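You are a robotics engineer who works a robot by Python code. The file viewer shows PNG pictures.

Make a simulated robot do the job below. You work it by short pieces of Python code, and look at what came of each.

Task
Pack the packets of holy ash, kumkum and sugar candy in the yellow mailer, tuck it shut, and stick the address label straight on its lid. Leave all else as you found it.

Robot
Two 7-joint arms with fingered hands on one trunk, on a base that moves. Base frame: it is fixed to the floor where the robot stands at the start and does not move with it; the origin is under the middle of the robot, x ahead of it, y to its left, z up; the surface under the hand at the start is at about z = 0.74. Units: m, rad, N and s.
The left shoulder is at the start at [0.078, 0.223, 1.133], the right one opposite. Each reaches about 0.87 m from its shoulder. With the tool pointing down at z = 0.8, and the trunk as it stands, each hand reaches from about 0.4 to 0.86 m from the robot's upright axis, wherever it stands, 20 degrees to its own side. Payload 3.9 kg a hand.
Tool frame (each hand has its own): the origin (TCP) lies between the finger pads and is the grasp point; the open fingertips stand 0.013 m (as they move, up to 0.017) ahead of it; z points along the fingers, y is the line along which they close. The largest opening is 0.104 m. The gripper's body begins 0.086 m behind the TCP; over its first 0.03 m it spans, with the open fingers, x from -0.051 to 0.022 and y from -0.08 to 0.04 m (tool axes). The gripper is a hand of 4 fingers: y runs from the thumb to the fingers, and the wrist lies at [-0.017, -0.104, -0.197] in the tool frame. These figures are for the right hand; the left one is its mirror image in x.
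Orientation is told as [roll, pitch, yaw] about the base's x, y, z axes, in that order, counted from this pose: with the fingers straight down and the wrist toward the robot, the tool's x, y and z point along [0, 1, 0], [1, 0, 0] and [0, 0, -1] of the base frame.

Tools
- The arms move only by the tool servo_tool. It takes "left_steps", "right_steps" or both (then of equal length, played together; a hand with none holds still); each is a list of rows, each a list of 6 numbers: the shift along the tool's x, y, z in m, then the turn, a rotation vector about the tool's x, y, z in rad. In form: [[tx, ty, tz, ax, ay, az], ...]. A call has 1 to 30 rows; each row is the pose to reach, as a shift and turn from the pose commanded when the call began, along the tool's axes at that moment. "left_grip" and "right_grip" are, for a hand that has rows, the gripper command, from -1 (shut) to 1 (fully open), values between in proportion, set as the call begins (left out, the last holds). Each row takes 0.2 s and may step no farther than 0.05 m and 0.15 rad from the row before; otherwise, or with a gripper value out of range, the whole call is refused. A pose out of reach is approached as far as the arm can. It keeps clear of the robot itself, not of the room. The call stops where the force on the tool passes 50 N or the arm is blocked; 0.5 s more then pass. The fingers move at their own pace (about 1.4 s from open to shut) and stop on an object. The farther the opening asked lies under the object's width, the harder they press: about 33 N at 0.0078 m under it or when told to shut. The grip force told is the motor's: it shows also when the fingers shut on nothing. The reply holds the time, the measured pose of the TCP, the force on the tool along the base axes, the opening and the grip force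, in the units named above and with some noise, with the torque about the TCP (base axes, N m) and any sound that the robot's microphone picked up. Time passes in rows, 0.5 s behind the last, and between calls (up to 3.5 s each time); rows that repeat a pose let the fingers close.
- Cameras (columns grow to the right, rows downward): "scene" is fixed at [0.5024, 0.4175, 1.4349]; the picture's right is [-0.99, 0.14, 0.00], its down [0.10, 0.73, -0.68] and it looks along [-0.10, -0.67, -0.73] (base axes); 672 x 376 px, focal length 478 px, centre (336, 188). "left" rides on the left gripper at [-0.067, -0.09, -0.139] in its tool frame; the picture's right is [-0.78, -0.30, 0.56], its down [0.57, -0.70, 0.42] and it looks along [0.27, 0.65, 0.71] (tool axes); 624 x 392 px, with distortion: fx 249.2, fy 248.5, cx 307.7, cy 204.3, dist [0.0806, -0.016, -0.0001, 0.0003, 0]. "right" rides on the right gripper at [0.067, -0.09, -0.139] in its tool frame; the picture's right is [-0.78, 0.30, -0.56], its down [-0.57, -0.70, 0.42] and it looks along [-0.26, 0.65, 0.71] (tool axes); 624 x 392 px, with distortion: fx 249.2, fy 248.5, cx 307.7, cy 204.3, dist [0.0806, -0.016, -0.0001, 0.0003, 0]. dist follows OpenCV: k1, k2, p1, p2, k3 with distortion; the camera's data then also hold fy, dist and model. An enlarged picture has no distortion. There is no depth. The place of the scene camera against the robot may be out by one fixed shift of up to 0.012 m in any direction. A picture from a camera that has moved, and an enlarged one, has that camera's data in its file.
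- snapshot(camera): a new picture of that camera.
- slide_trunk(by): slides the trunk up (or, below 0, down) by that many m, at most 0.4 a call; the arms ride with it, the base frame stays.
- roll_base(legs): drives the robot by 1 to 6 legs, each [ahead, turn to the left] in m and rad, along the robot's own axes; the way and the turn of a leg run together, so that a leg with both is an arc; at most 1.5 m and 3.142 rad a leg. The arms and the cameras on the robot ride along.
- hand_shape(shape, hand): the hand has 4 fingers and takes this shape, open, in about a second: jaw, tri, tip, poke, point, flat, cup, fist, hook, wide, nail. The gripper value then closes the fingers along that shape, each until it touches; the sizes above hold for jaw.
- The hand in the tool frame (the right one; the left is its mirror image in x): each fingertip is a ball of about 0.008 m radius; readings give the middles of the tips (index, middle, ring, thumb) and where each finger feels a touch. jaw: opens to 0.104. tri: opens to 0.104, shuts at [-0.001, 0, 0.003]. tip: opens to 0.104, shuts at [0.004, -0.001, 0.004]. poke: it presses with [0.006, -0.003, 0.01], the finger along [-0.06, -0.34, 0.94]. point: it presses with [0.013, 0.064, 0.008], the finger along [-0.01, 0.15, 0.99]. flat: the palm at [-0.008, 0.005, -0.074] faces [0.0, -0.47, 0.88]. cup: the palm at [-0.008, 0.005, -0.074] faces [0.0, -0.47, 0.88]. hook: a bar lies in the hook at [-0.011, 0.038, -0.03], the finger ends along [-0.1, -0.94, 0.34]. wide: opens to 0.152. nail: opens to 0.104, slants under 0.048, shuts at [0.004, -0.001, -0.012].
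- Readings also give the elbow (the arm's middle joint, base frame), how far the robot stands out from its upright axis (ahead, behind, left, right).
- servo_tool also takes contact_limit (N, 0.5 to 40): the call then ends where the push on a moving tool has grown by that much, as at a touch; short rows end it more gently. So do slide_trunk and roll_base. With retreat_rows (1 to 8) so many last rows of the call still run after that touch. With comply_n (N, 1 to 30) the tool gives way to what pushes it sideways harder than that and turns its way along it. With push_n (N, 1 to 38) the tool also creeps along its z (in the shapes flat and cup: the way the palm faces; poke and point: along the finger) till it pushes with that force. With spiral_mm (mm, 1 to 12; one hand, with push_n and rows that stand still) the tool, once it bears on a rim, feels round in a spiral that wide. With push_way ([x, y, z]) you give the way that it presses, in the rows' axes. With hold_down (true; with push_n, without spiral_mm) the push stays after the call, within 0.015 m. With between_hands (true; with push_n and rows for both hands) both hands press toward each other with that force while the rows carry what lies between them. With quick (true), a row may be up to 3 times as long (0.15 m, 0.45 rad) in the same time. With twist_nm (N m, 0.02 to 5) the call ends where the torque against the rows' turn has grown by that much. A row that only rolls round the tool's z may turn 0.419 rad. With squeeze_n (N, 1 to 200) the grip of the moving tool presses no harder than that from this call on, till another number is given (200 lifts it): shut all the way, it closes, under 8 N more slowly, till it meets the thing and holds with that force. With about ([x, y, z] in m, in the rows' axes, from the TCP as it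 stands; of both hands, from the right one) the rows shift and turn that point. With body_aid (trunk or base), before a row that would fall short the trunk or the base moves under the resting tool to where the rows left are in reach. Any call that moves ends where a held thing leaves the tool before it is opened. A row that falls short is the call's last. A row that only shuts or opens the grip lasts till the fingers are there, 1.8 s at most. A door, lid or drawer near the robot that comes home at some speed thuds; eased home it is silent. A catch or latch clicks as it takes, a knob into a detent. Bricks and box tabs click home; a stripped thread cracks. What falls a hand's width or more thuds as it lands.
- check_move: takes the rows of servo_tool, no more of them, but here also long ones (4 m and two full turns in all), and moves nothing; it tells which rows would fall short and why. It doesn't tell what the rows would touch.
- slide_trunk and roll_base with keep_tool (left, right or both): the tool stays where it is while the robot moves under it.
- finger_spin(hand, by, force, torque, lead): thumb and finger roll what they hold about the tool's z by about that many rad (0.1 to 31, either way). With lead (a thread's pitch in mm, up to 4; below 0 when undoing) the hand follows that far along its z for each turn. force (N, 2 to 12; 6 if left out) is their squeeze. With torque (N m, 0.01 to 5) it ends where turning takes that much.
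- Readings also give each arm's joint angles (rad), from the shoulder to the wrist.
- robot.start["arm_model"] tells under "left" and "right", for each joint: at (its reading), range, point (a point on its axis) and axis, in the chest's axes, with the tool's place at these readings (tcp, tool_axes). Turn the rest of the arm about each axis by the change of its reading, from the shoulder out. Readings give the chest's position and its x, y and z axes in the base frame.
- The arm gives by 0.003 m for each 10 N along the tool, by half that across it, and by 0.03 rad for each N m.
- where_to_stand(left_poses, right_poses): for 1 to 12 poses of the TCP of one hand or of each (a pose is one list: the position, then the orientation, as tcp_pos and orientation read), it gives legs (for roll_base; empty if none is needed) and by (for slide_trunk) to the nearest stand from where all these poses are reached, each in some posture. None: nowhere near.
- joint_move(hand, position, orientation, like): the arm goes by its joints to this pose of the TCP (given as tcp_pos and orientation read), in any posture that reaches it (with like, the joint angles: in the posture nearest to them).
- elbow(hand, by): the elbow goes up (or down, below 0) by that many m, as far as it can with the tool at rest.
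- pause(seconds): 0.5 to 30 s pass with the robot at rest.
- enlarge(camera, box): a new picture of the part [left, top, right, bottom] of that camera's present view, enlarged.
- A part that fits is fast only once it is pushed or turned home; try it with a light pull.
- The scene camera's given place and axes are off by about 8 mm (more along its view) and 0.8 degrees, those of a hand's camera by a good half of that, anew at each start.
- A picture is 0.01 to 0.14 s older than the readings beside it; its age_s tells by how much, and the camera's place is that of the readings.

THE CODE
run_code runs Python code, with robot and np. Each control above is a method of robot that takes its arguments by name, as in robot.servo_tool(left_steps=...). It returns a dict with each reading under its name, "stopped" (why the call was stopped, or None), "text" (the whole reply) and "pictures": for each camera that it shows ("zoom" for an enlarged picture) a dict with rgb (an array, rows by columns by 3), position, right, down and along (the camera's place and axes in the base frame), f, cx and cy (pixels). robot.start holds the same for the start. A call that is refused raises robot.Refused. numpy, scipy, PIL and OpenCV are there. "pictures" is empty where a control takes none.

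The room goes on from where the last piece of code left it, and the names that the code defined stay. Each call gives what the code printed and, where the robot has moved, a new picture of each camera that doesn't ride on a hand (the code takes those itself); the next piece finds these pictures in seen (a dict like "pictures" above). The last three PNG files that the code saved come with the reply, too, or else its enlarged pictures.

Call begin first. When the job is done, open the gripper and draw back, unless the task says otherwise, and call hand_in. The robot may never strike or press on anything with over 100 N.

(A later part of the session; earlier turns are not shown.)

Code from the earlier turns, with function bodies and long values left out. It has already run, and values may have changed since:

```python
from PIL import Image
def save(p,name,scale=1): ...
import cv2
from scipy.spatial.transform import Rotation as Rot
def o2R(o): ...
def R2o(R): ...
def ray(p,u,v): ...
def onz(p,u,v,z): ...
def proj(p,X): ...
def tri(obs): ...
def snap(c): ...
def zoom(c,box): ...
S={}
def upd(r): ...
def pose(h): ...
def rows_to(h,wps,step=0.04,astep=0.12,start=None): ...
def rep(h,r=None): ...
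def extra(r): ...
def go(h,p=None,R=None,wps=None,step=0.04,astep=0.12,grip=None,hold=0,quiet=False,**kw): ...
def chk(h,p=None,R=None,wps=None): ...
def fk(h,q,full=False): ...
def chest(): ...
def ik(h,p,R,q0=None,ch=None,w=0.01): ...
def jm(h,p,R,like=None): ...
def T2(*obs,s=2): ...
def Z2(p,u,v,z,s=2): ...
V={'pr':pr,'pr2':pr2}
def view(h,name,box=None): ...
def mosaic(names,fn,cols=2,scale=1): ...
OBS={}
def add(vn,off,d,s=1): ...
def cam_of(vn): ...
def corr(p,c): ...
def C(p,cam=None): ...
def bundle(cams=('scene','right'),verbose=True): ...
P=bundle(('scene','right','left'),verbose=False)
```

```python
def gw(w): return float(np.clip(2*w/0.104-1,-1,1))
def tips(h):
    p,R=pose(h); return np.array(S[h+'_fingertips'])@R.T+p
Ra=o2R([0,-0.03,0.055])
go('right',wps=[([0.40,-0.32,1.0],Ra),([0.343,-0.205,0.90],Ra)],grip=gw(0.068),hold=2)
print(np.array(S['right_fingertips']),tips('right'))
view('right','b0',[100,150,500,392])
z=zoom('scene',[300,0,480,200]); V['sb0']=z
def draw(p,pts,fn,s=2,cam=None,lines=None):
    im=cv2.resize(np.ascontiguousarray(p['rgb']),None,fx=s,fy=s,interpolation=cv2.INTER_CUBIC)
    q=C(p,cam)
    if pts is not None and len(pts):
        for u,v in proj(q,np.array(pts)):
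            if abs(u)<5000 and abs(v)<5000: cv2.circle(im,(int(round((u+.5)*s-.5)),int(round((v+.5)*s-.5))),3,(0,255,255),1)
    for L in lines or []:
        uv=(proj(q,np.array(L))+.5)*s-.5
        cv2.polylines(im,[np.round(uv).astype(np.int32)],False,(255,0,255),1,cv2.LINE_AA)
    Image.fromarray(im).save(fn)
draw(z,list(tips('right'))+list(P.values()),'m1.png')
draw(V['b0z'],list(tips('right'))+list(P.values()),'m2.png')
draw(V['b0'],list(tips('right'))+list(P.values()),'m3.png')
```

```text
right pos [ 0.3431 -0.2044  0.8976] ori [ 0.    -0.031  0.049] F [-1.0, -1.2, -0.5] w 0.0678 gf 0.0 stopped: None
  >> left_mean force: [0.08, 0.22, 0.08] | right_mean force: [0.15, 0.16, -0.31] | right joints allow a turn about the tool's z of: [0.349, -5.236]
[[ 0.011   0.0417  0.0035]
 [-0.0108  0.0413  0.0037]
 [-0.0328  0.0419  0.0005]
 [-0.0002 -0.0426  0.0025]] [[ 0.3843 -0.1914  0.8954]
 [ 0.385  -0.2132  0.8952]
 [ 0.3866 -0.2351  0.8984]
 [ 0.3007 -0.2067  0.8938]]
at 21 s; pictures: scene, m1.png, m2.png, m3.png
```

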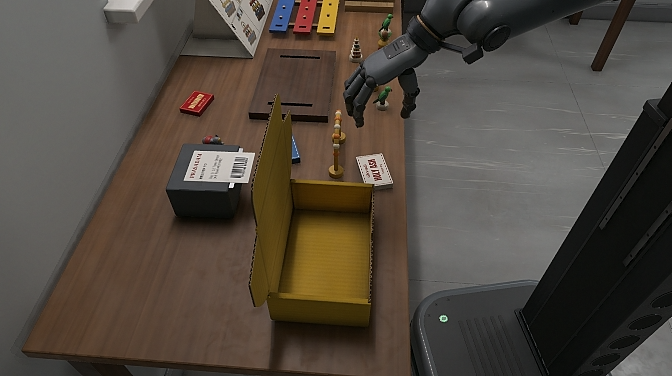

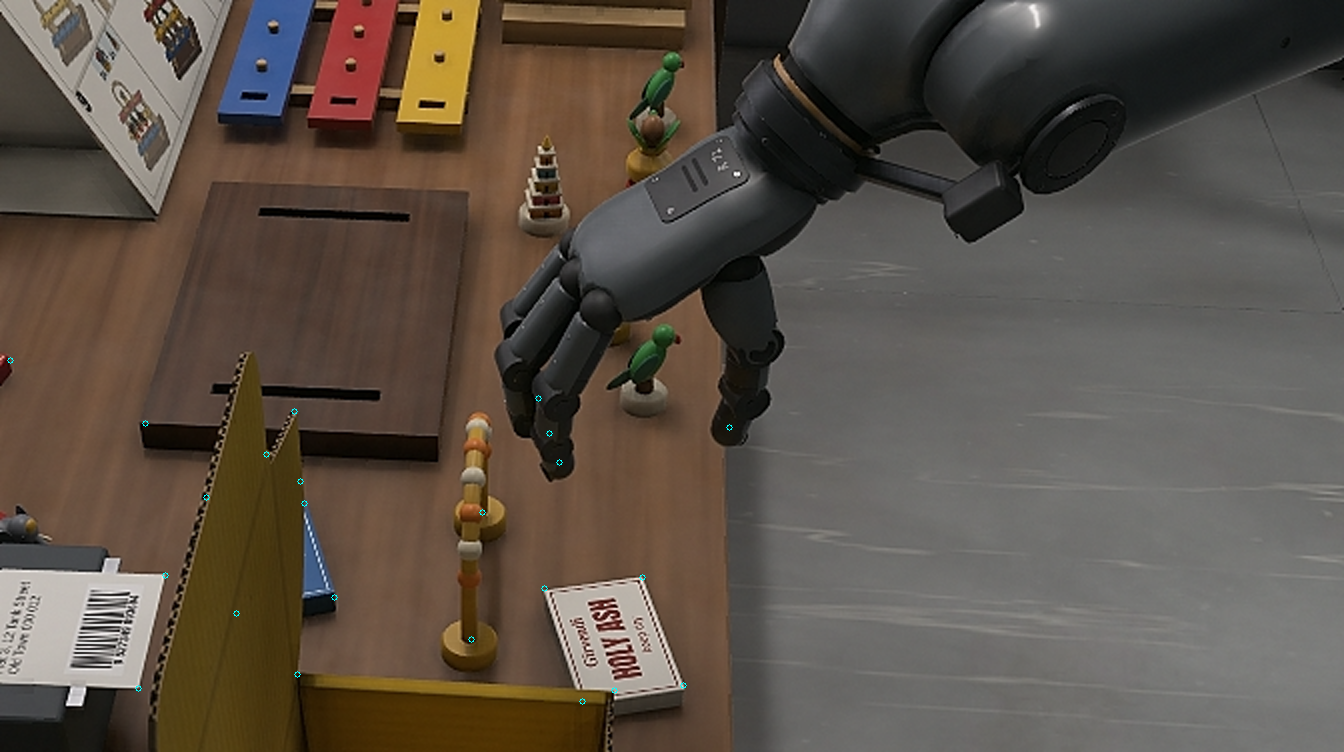

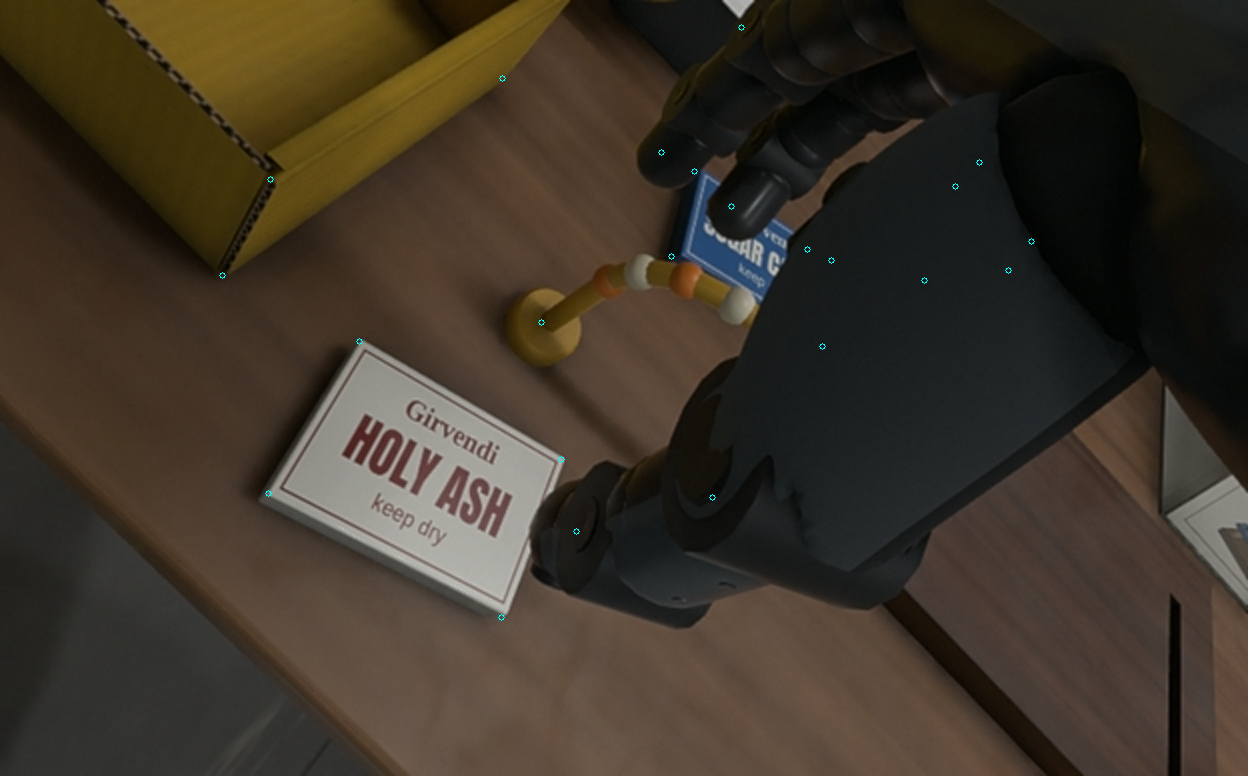

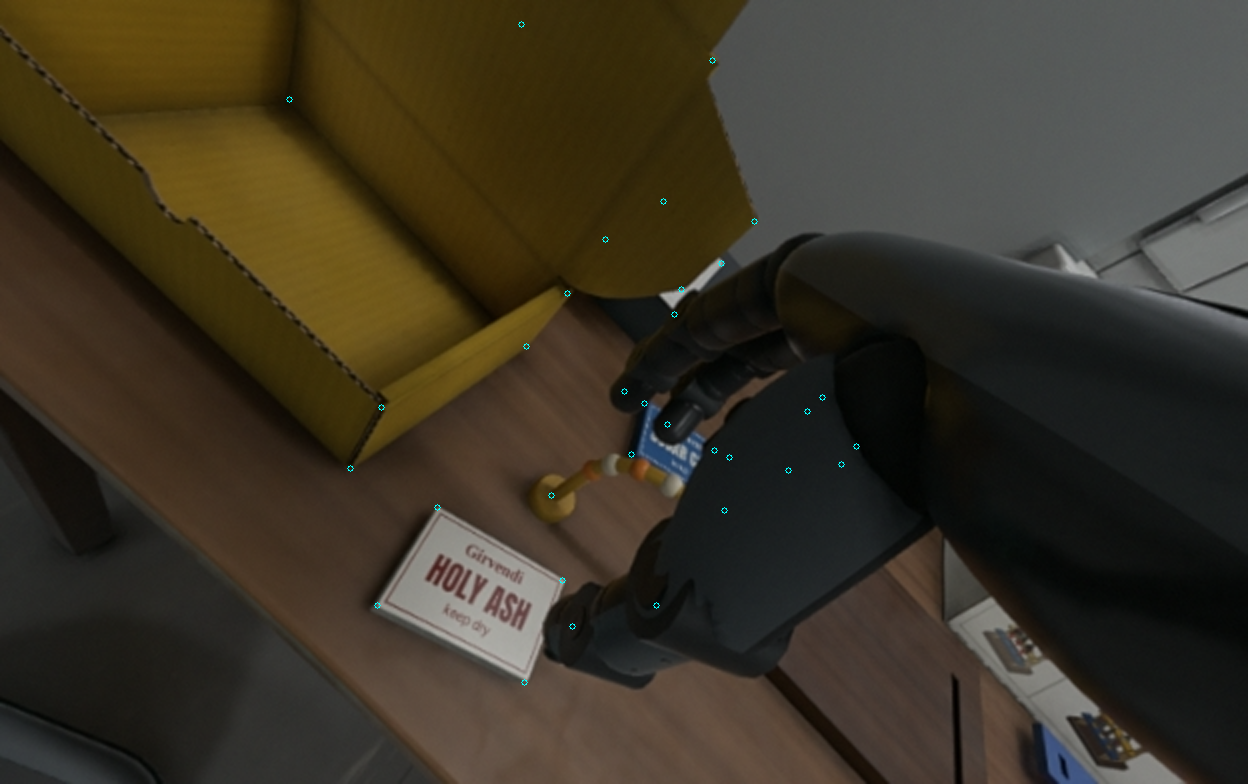

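```python
add('b0z',(0,0),dict(aFL=(362,341),aFR=(564,458),aNR=(503,614),aNL=(266,494),bFR=(274,180),bFRb=(225,275),sNL=(681,255),sFL=(702,173)),2)
add('b0',(0,0),dict(bBR=(566,287),dR1=(756,221),lidR=(712,66),iBL=(290,105)),2)
P=bundle(('scene','right','left'),verbose=False)
for k in P: print(k,P[k])
ca=np.mean([P[k] for k in('aFL','aFR','aNR','aNL')],0); print(ca)
go('right',[ca[0]-0.002,ca[1]+0.011,0.80],Ra,grip=gw(0.065),step=0.02,contact_limit=3)
z=zoom('scene',[310,90,430,200]); draw(z,list(tips('right')),'m1.png')
view('right','b1',[150,170,450,392]); draw(V['b1z'],list(tips('right')),'m2.png')
print(tips('right'))
```

```text
rms 0.8959131190121875 {'scene': array([-0.0128,  0.0113, -0.0035, -0.0156,  0.0031,  0.0017]), 'left': array([-0.0016,  0.001 , -0.0024, -0.005 , -0.004 , -0.0041]), 'right': array([-0.0013,  0.0066,  0.0125, -0.007 ,  0.0027,  0.0061])}
lFL [ 0.698  -0.1769  0.8136]
lFR [ 0.6842 -0.2519  0.8149]
lNR [ 0.5718 -0.2294  0.8143]
lNL [ 0.5864 -0.1555  0.8143]
sFL [ 0.5403 -0.2622  0.7549]
sFR [ 0.5522 -0.3545  0.754 ]
sNR [ 0.4987 -0.3609  0.7531]
sNL [ 0.4878 -0.2682  0.7532]
k1 [ 0.739  -0.467   0.7531]
k2 [ 0.7117 -0.5294  0.7501]
k3 [ 0.6663 -0.507   0.7479]
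k4 [ 0.6943 -0.4448  0.7525]
bd [ 0.5841 -0.419   0.7589]
aFL [ 0.3709 -0.1719  0.7541]
aFR [ 0.3757 -0.256   0.7535]
aNR [ 0.3215 -0.2589  0.7509]
aNL [ 0.317  -0.1745  0.7524]
tc [0.9382 0.0652 0.735 ]
bFL [0.4195 0.1038 0.8108]
bFR [ 0.3677 -0.1232  0.8144]
bBR [ 0.5129 -0.1561  0.8116]
bFRb [ 0.3679 -0.1242  0.7459]
bBRb [ 0.5142 -0.1578  0.7473]
iBL [0.5578 0.0588 0.747 ]
lidR [ 0.5167 -0.143   0.9562]
dR1 [ 0.5017 -0.2042  0.9295]
dR2 [ 0.5011 -0.2036  0.8763]
foot1 [ 0.4195 -0.2265  0.7499]
bBL [0.5646 0.0706 0.8106]
lidL [0.5618 0.0589 0.9562]
dL1 [0.5761 0.1189 0.9247]
foot2 [ 0.3989 -0.3252  0.7489]
dL2 [0.5762 0.1195 0.8753]
[ 0.3463 -0.2153  0.7527]
right pos [ 0.3458 -0.2034  0.8016] ori [ 0.    -0.037  0.058] F [-0.6, 0.4, 0.3] w 0.0655 gf 0.0 stopped: None
  >> right joints allow a turn about the tool's z of: [0.175, -1.222]
[[ 0.385  -0.1905  0.7989]
 [ 0.3877 -0.2117  0.7995]
 [ 0.3886 -0.2339  0.8025]
 [ 0.3043 -0.2053  0.7975]]
at 26 s; pictures: scene, m1.png, m2.png
```

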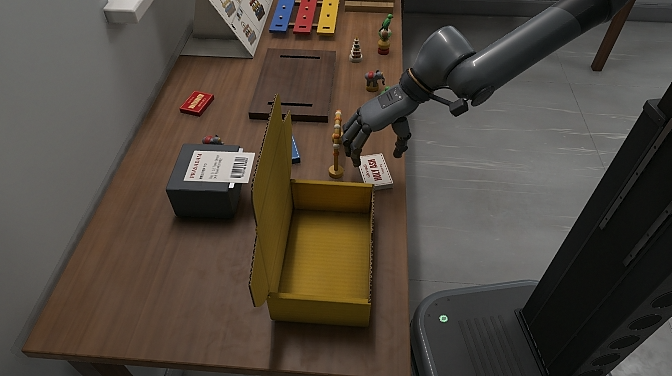

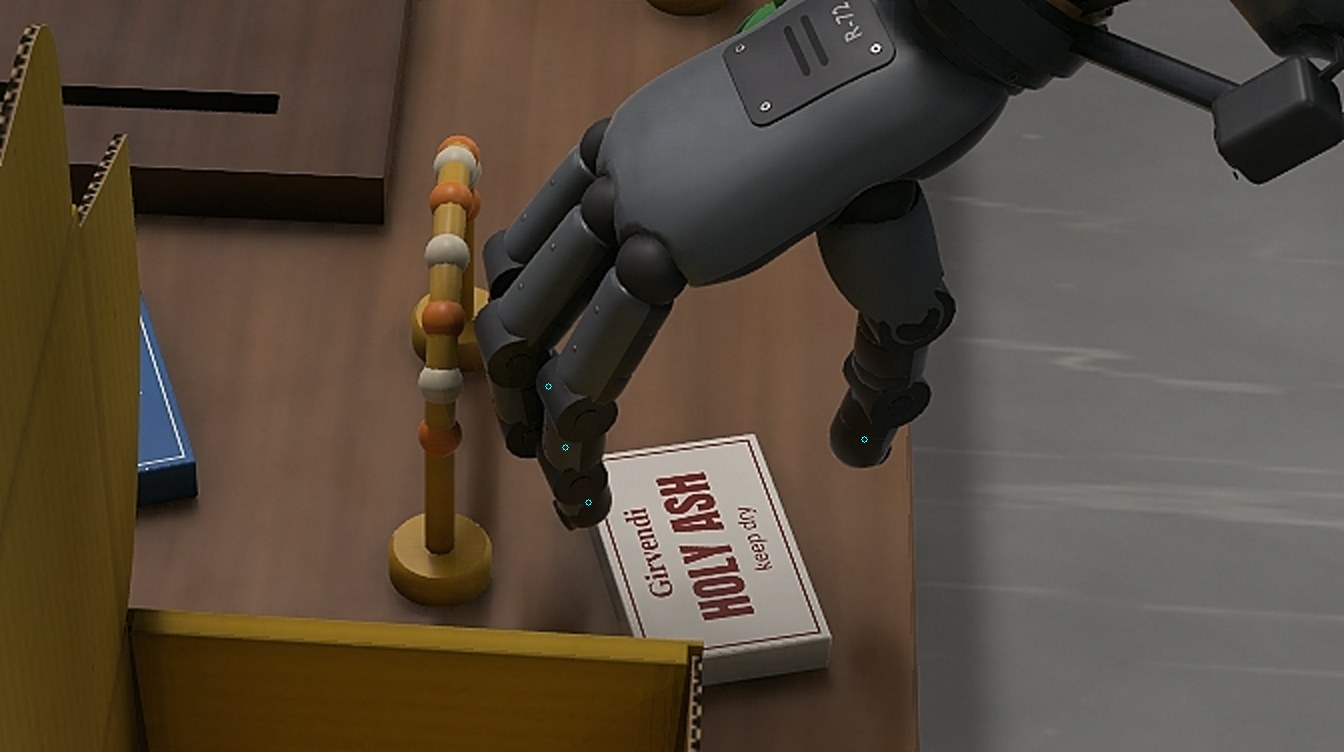

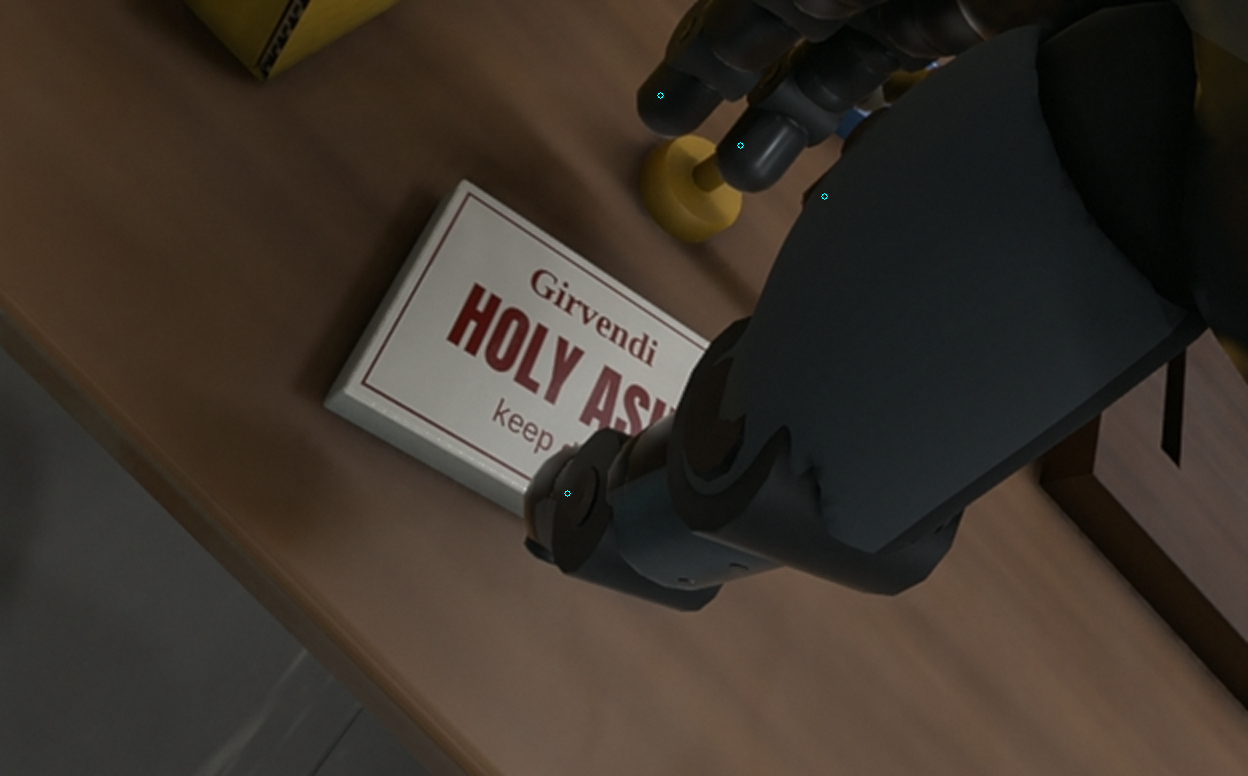

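```python
Ra=o2R([0,-0.015,0.055])
go('right',wps=[([0.343,-0.2035,0.795],Ra),([0.343,-0.2035,0.742],Ra)],step=0.005,contact_limit=2.5)
print(tips('right'))
z=zoom('scene',[310,100,430,200]); draw(z,list(tips('right')),'m1.png')
view('right','b2',[150,170,450,392]); draw(V['b2z'],list(tips('right')),'m2.png')
```

```text
right pos [ 0.3436 -0.204   0.753 ] ori [-0.002 -0.012  0.048] F [0.0, 1.2, -0.3] w 0.0647 gf 0.0 stopped: stopped in row 13 (right hand): the force on the tool changed by as much as was asked; the commanded pose now lies on the row's line, as far along as the tool got
  >> right_touch: [-, -, -, [0.004, -0.046, 0.0117]] | right joints allow a turn about the tool's z of: [0.175, -5.934] | stopped in row 13 (right hand): the force on the tool changed by as much as was asked; the commanded pose now lies on the row's line, as far along as the tool got
[[ 0.3829 -0.1916  0.7492]
 [ 0.3854 -0.2128  0.7498]
 [ 0.3862 -0.235   0.7529]
 [ 0.3021 -0.2056  0.7498]]
at 30 s; pictures: scene, m1.png, m2.png
```

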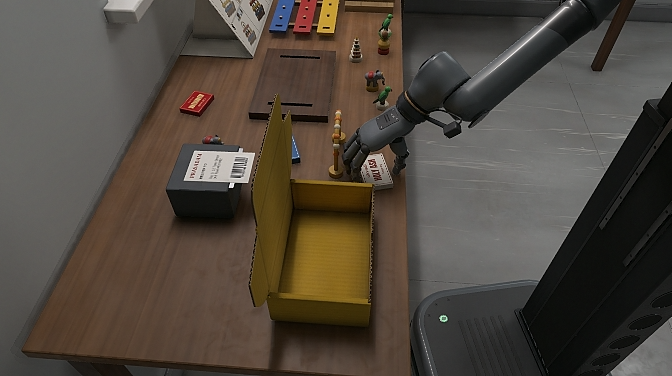

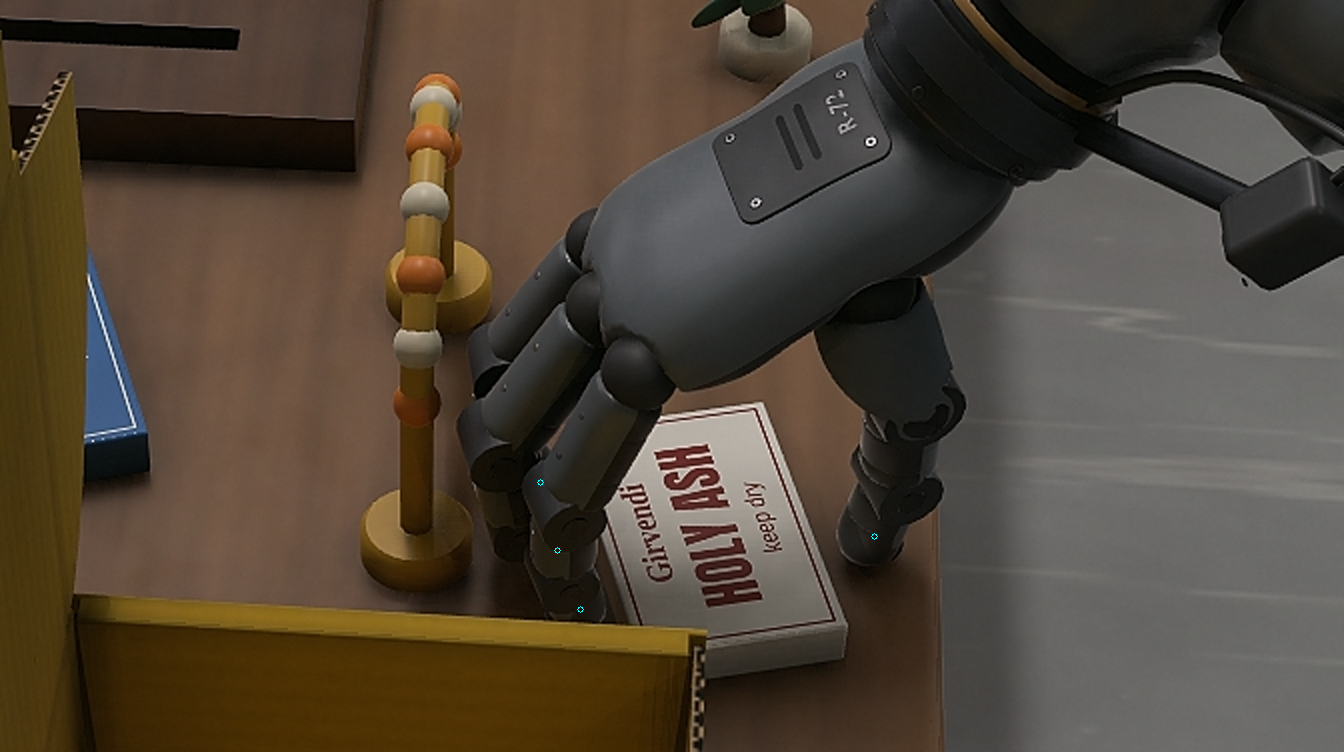

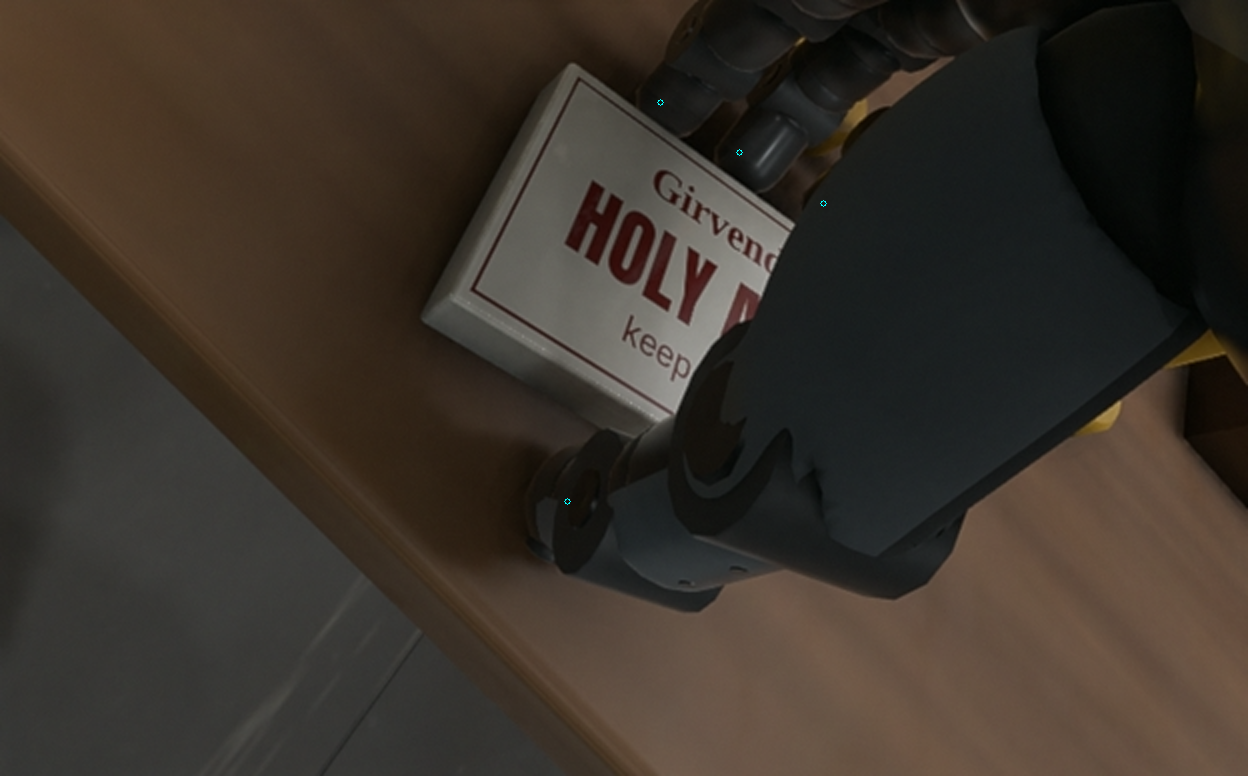

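```python
go('right',[0.3455,-0.204,0.7538],Ra)
p,R=pose('right')
r=upd(robot.servo_tool(right_steps=[[0]*6]*8,right_grip=-1,squeeze_n=9)); rep('right'); extra(r)
print(tips('right'))
p,R=pose('right')
go('right',p+[0,0,0.03],R,step=0.008)
z=zoom('scene',[310,100,430,200]); draw(z,list(tips('right')),'m1.png')
view('right','b3',[150,170,450,392]); draw(V['b3z'],list(tips('right')),'m2.png')
```

```text
right pos [ 0.3471 -0.2052  0.7539] ori [-0.003 -0.012  0.06 ] F [-0.2, 0.1, 0.7] w 0.0645 gf 0.1 stopped: None
  >> right joints allow a turn about the tool's z of: [0.175, -5.934]
right pos [ 0.3472 -0.2051  0.7539] ori [-0.003 -0.012  0.06 ] F [0.3, -0.7, 0.3] w 0.0497 gf 8.8 stopped: None
  >> left_mean force: [-0.22, 0.14, -0.26] | right_mean force: [-0.08, -0.14, 0.05] | right_touch: [[0.0092, 0.0267, 0.0044], [-0.0114, 0.0266, 0.004], [-0.0323, 0.0257, 0.0015], [0.0003, -0.0276, 0.0025]] | right joints allow a turn about the tool's z of: [0.175, -5.934]
[[ 0.3794 -0.1936  0.7507]
 [ 0.3813 -0.2135  0.7498]
 [ 0.3811 -0.2357  0.7537]
 [ 0.3127 -0.2072  0.7508]]
right pos [ 0.3463 -0.2046  0.7826] ori [-0.001 -0.012  0.06 ] F [-0.4, 0.3, 0.6] w 0.0495 gf 9.3 stopped: None
  >> right_touch: [[0.0093, 0.0273, 0.0036], [-0.0109, 0.0267, 0.0036], [-0.0314, 0.0255, 0.002], [-0.0007, -0.0273, 0.0041]] | right joints allow a turn about the tool's z of: [0.349, -5.934]
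at 34 s; pictures: scene, m1.png, m2.png
```

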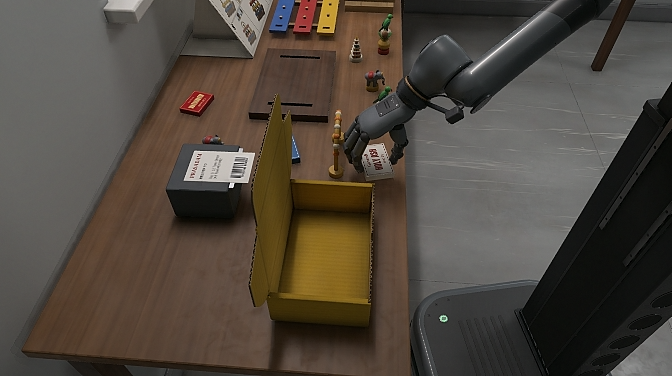

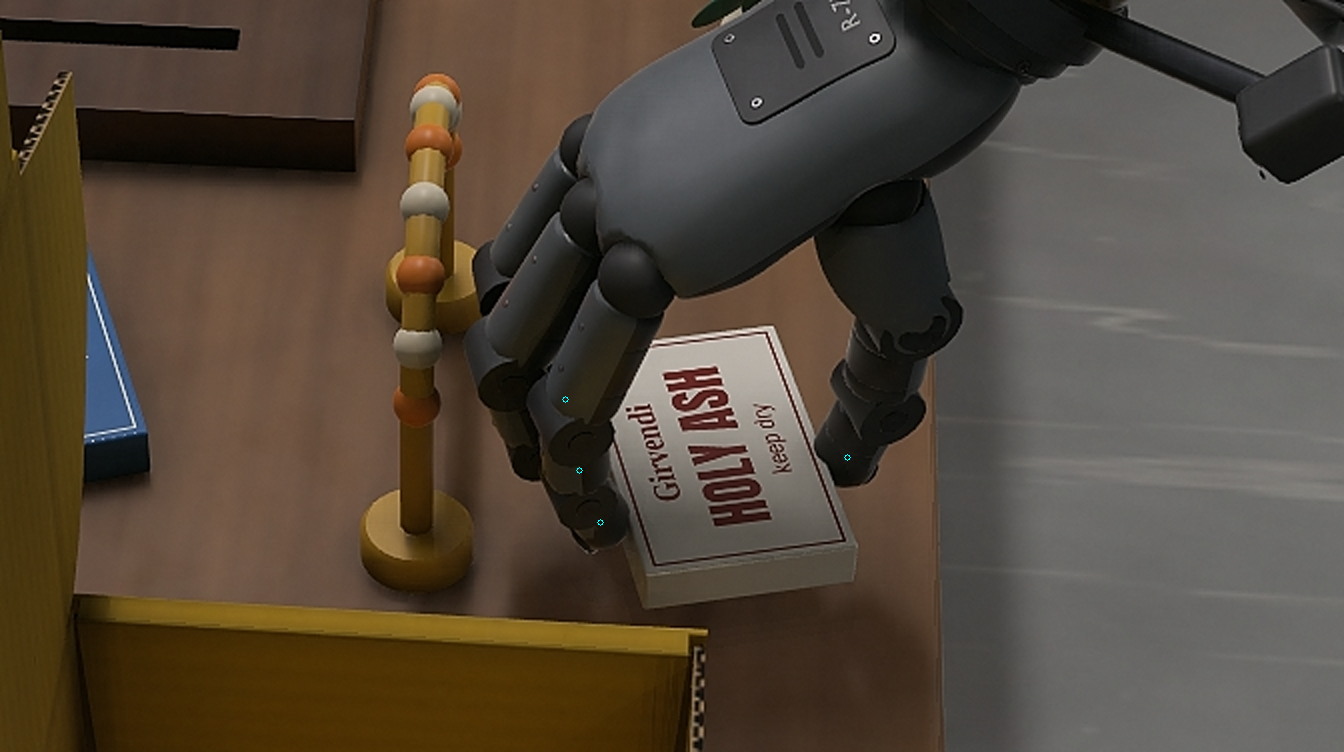

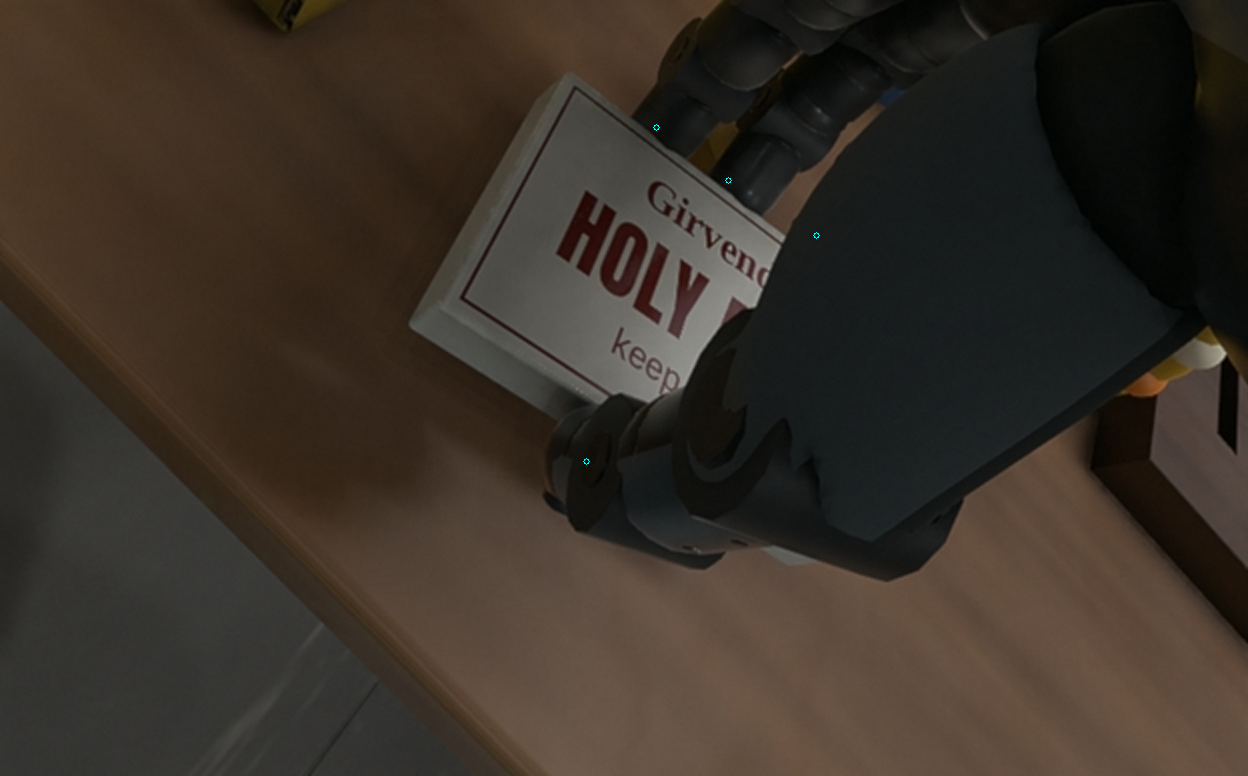

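```python
ZT=0.741
BC=np.mean([P[k] for k in('bFL','bFR','bBR','bBL')],0); 
vv=(P['bFL']-P['bFR']+P['bBL']-P['bBR']); BY=np.arctan2(vv[1],vv[0])-np.pi/2
print(BC,BY)
def B(u,v,z): return np.array([BC[0]+u*np.cos(BY)-v*np.sin(BY),BC[1]+u*np.sin(BY)+v*np.cos(BY),z])
def toB(p):
    p=np.array(p); d=p[...,:2]-BC[:2]
    return np.stack([d[...,0]*np.cos(BY)+d[...,1]*np.sin(BY),-d[...,0]*np.sin(BY)+d[...,1]*np.cos(BY),p[...,2]],-1)
for k in P: print(k,toB(P[k]))
Rb=o2R([0,0,BY])@Rot.from_rotvec([0.0,0,0]).as_matrix()
W=[([0.343,-0.205,0.87],None),(B(-0.02,-0.05,0.87),Rb),(B(-0.004,0.047,0.86),Rb),(B(-0.004,0.047,0.757),Rb)]
chk('right',wps=W)
print(S['right_joint angles'],S['right_elbow'])
```

```text
[ 0.4662 -0.0262  0.8119] -0.2240351745886524
lFL [ 0.2596 -0.0954  0.8136]
lFR [ 0.2627 -0.1716  0.8149]
lNR [ 0.1482 -0.1746  0.8143]
lNL [ 0.1459 -0.0993  0.8143]
sFL [ 0.1247 -0.2136  0.7549]
sFR [ 0.1568 -0.301   0.754 ]
sNR [ 0.1061 -0.3191  0.7531]
sNL [ 0.0749 -0.2311  0.7532]
k1 [ 0.3639 -0.3691  0.7531]
k2 [ 0.3512 -0.4361  0.7501]
k3 [ 0.302  -0.4243  0.7479]
k4 [ 0.3154 -0.3574  0.7525]
bd [ 0.2023 -0.3567  0.7589]
aFL [-0.0606 -0.1632  0.7541]
aFR [-0.0372 -0.2441  0.7535]
aNR [-0.0894 -0.259   0.7509]
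aNL [-0.1125 -0.1777  0.7524]
tc [0.4399 0.194  0.735 ]
bFL [-0.0744  0.1164  0.8108]
bFR [-0.0744 -0.1164  0.8144]
bBR [ 0.0744 -0.1163  0.8116]
bFRb [-0.0741 -0.1174  0.7459]
bBRb [ 0.0761 -0.1176  0.7473]
iBL [0.0704 0.1033 0.747 ]
lidR [ 0.0752 -0.1026  0.9562]
dR1 [ 0.0742 -0.1656  0.9295]
dR2 [ 0.0734 -0.1651  0.8763]
foot1 [-0.001  -0.2056  0.7499]
bBL [0.0744 0.1163 0.8106]
lidL [0.0743 0.1043 0.9562]
dL1 [0.075  0.166  0.9247]
foot2 [ 0.0009 -0.3065  0.7489]
dL2 [0.0749 0.1666 0.8753]
every row is in reach
right fingertips at the last pose, as now bent (base frame): [[0.508, 0.023, 0.755], [0.503, 0.002, 0.755], [0.497, -0.018, 0.758], [0.44, 0.028, 0.756]]
[-0.538, 0.29, -0.464, 1.733, -0.344, -0.532, 0.586] [-0.0638, -0.2858, 1.1272]
at 34 s; pictures: scene
```

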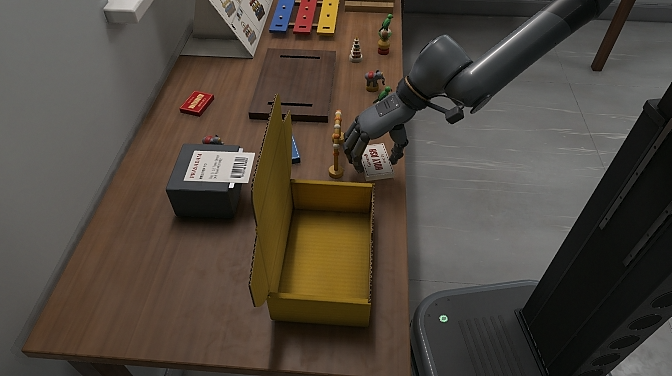

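```python
go('right',wps=W[:3],step=0.025)
z=zoom('scene',[220,120,440,335]); draw(z,list(tips('right')),'m1.png')
view('right','c0'); draw(V['c0'],list(tips('right'))+list(P.values()),'m2.png')
print(toB(tips('right')))
```

```text
right pos [0.4706 0.0202 0.8626] ori [ 0.004 -0.003 -0.224] F [0.8, 0.2, -0.5] w 0.0495 gf 8.6 stopped: None
  >> right_touch: [[0.0102, 0.0262, 0.0047], [-0.0108, 0.0276, 0.0041], [-0.0327, 0.0262, 0.0022], [0.0002, -0.0283, 0.0029]] | right joints allow a turn about the tool's z of: [0.349, -3.316]
[[ 0.0271  0.0559  0.8589]
 [ 0.0278  0.0359  0.8579]
 [ 0.0263  0.0136  0.8616]
 [-0.0403  0.0469  0.8597]]
at 38 s; pictures: scene, m1.png, m2.png
```

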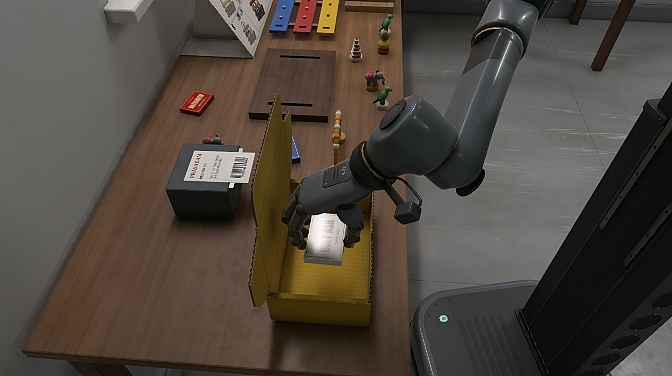

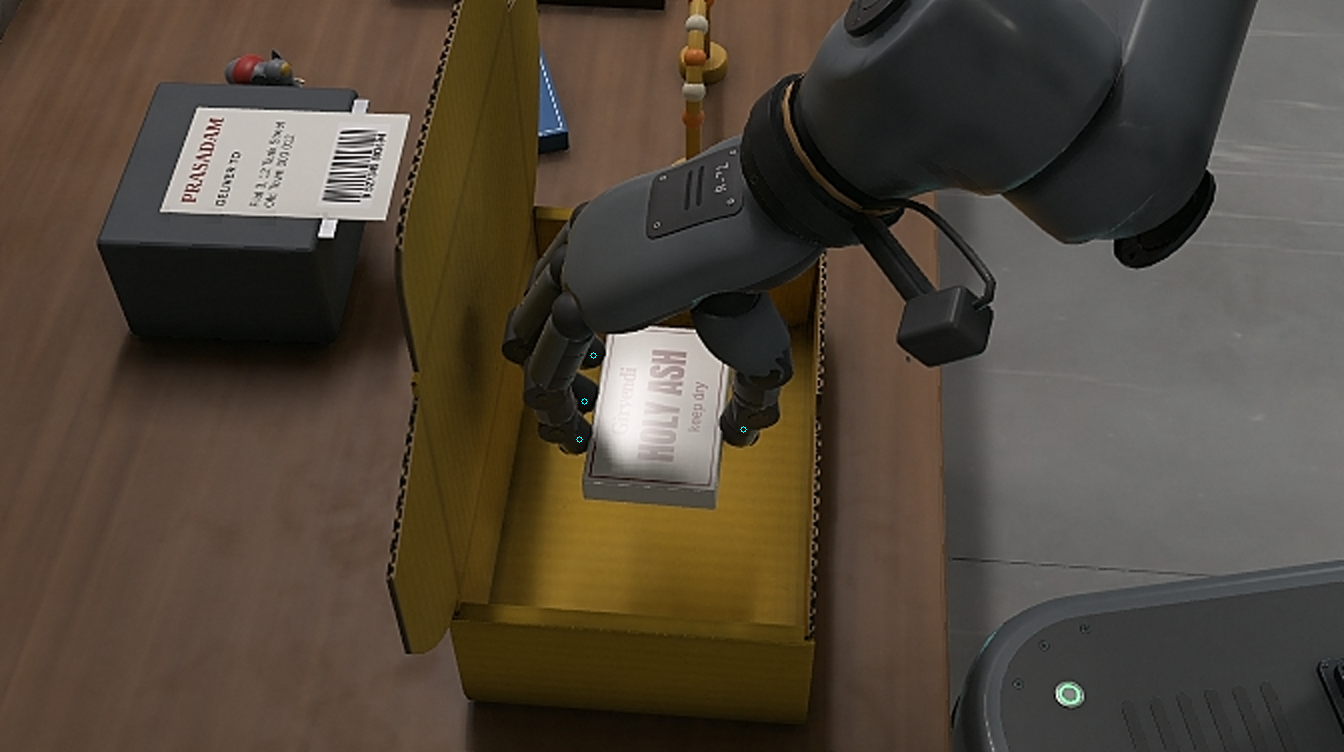

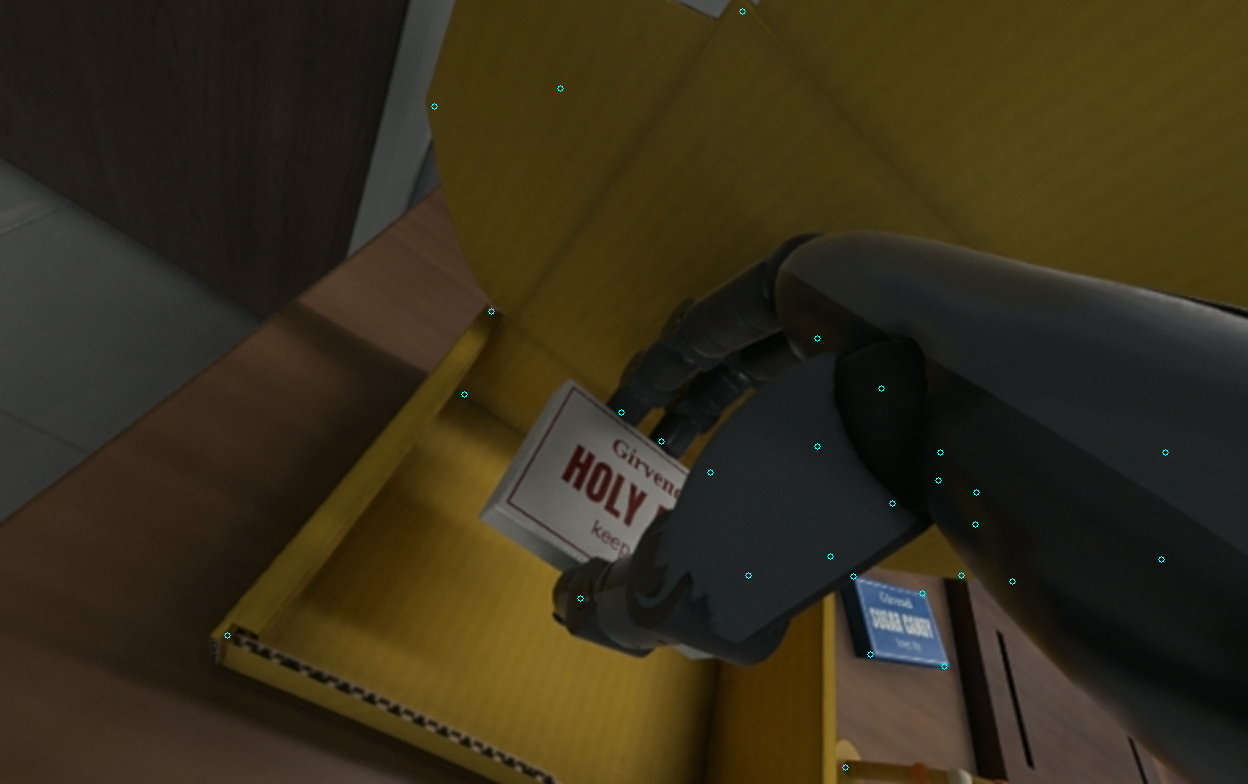

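```python
go('right',B(-0.001,0.047,0.79),Rb,step=0.015,contact_limit=3)
go('right',B(-0.001,0.047,0.750),Rb,step=0.004,contact_limit=2.5)
z=zoom('scene',[220,150,440,335]); draw(z,list(tips('right')),'m1.png')
print(toB(tips('right')))
```

```text
right pos [0.4779 0.0195 0.7883] ori [-0.004 -0.004 -0.229] F [0.8, 0.0, -0.7] w 0.0495 gf 8.9 stopped: None
  >> right_touch: [[0.0105, 0.0274, 0.004], [-0.0117, 0.0265, 0.0032], [-0.0316, 0.026, 0.0028], [-0.0003, -0.0282, 0.003]] | right joints allow a turn about the tool's z of: [0.349, -1.745]
right pos [0.4758 0.021  0.7569] ori [-0.001  0.005 -0.227] F [0.7, -0.1, -0.3] w 0.0496 gf 9.2 stopped: stopped in row 10 (right hand): the force on the tool changed by as much as was asked; the commanded pose now lies on the row's line, as far along as the tool got
  >> right_touch: [[0.0103, 0.027, 0.0033], [-0.0113, 0.0277, 0.0031], [-0.0319, 0.0261, 0.0006], [0.0006, -0.0283, 0.0032]] | right joints allow a turn about the tool's z of: [0.175, -2.094] | stopped in row 10 (right hand): the force on the tool changed by as much as was asked; the commanded pose now lies on the row's line, as far along as the tool got
[[ 0.0317  0.0577  0.7531]
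 [ 0.032   0.0374  0.7537]
 [ 0.0308  0.0155  0.7561]
 [-0.0351  0.048   0.7544]]
at 44 s; pictures: scene, m1.png
```

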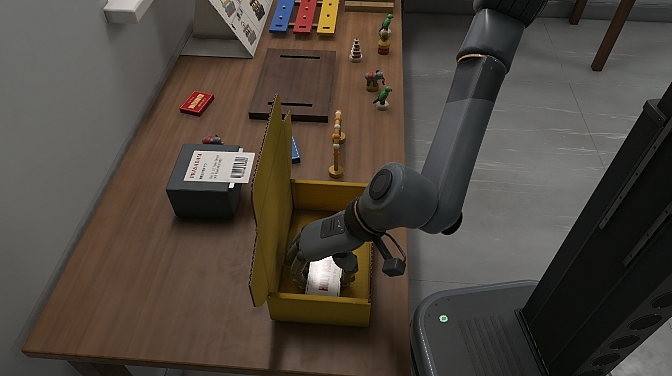

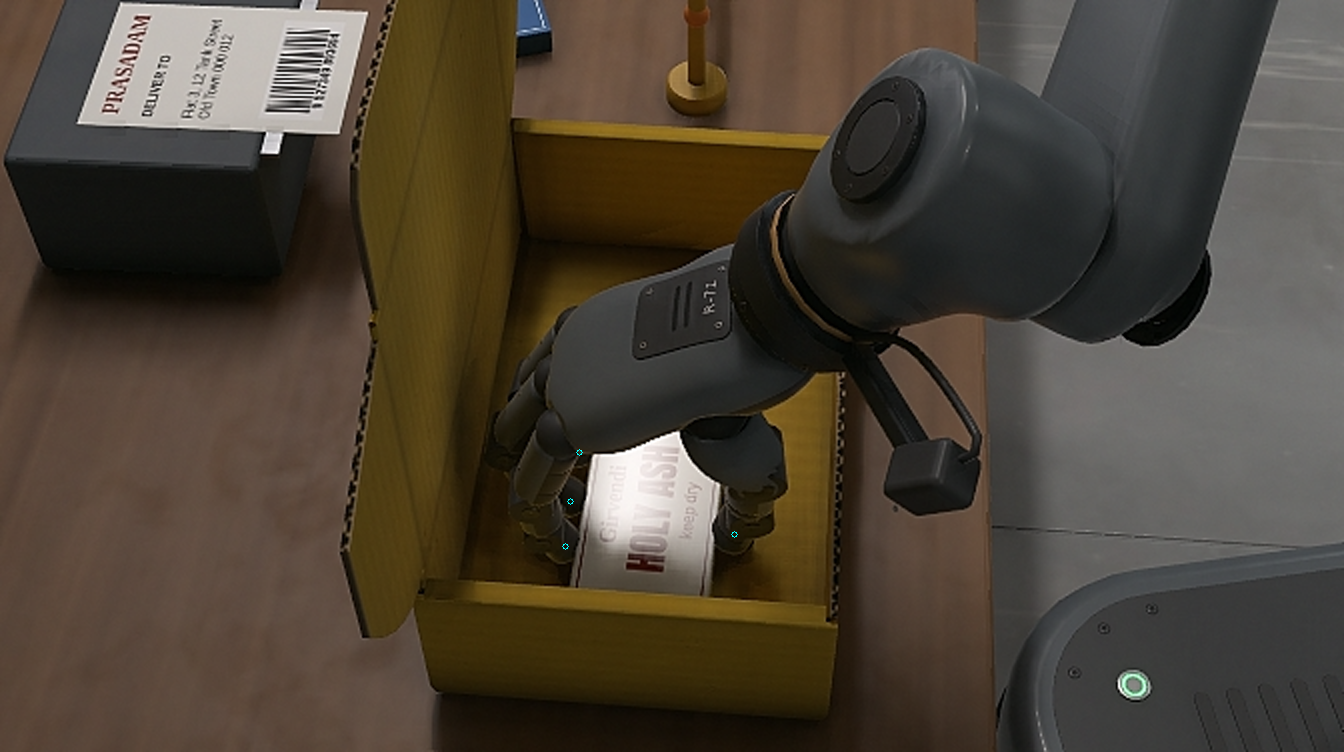

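```python
r=upd(robot.servo_tool(right_steps=[[0]*6]*4,right_grip=gw(0.062))); rep('right'); extra(r)
go('right',wps=[(B(-0.004,0.047,0.80),Rb),(B(-0.01,0.04,0.88),Rb)],step=0.02)
go('right',wps=[(B(-0.04,-0.10,0.93),Rb),(B(-0.03,-0.28,0.95),Rb)],step=0.035)
save(V['a2'],'m1.png',2); save(V['a3'],'m2.png',2)
```

```text
right pos [0.4751 0.019  0.756 ] ori [-0.001  0.005 -0.227] F [0.4, -0.2, 0.1] w 0.0621 gf 0.1 stopped: None
  >> left_mean force: [0.03, 0.02, 0.24] | right_mean force: [0.04, -0.13, -0.05] | right joints allow a turn about the tool's z of: [0.175, -2.094]
right pos [0.4664 0.0156 0.8814] ori [ 0.001  0.    -0.22 ] F [0.2, -0.1, -0.5] w 0.0621 gf 0.1 stopped: None
  >> right joints allow a turn about the tool's z of: [0.524, -1.745]
right pos [ 0.3744 -0.2925  0.9497] ori [ 0.001  0.    -0.22 ] F [0.2, 0.0, -0.3] w 0.0621 gf 0.2 stopped: None
  >> right joints allow a turn about the tool's z of: [1.745, -1.047]
at 51 s; pictures: scene, m1.png, m2.png
```

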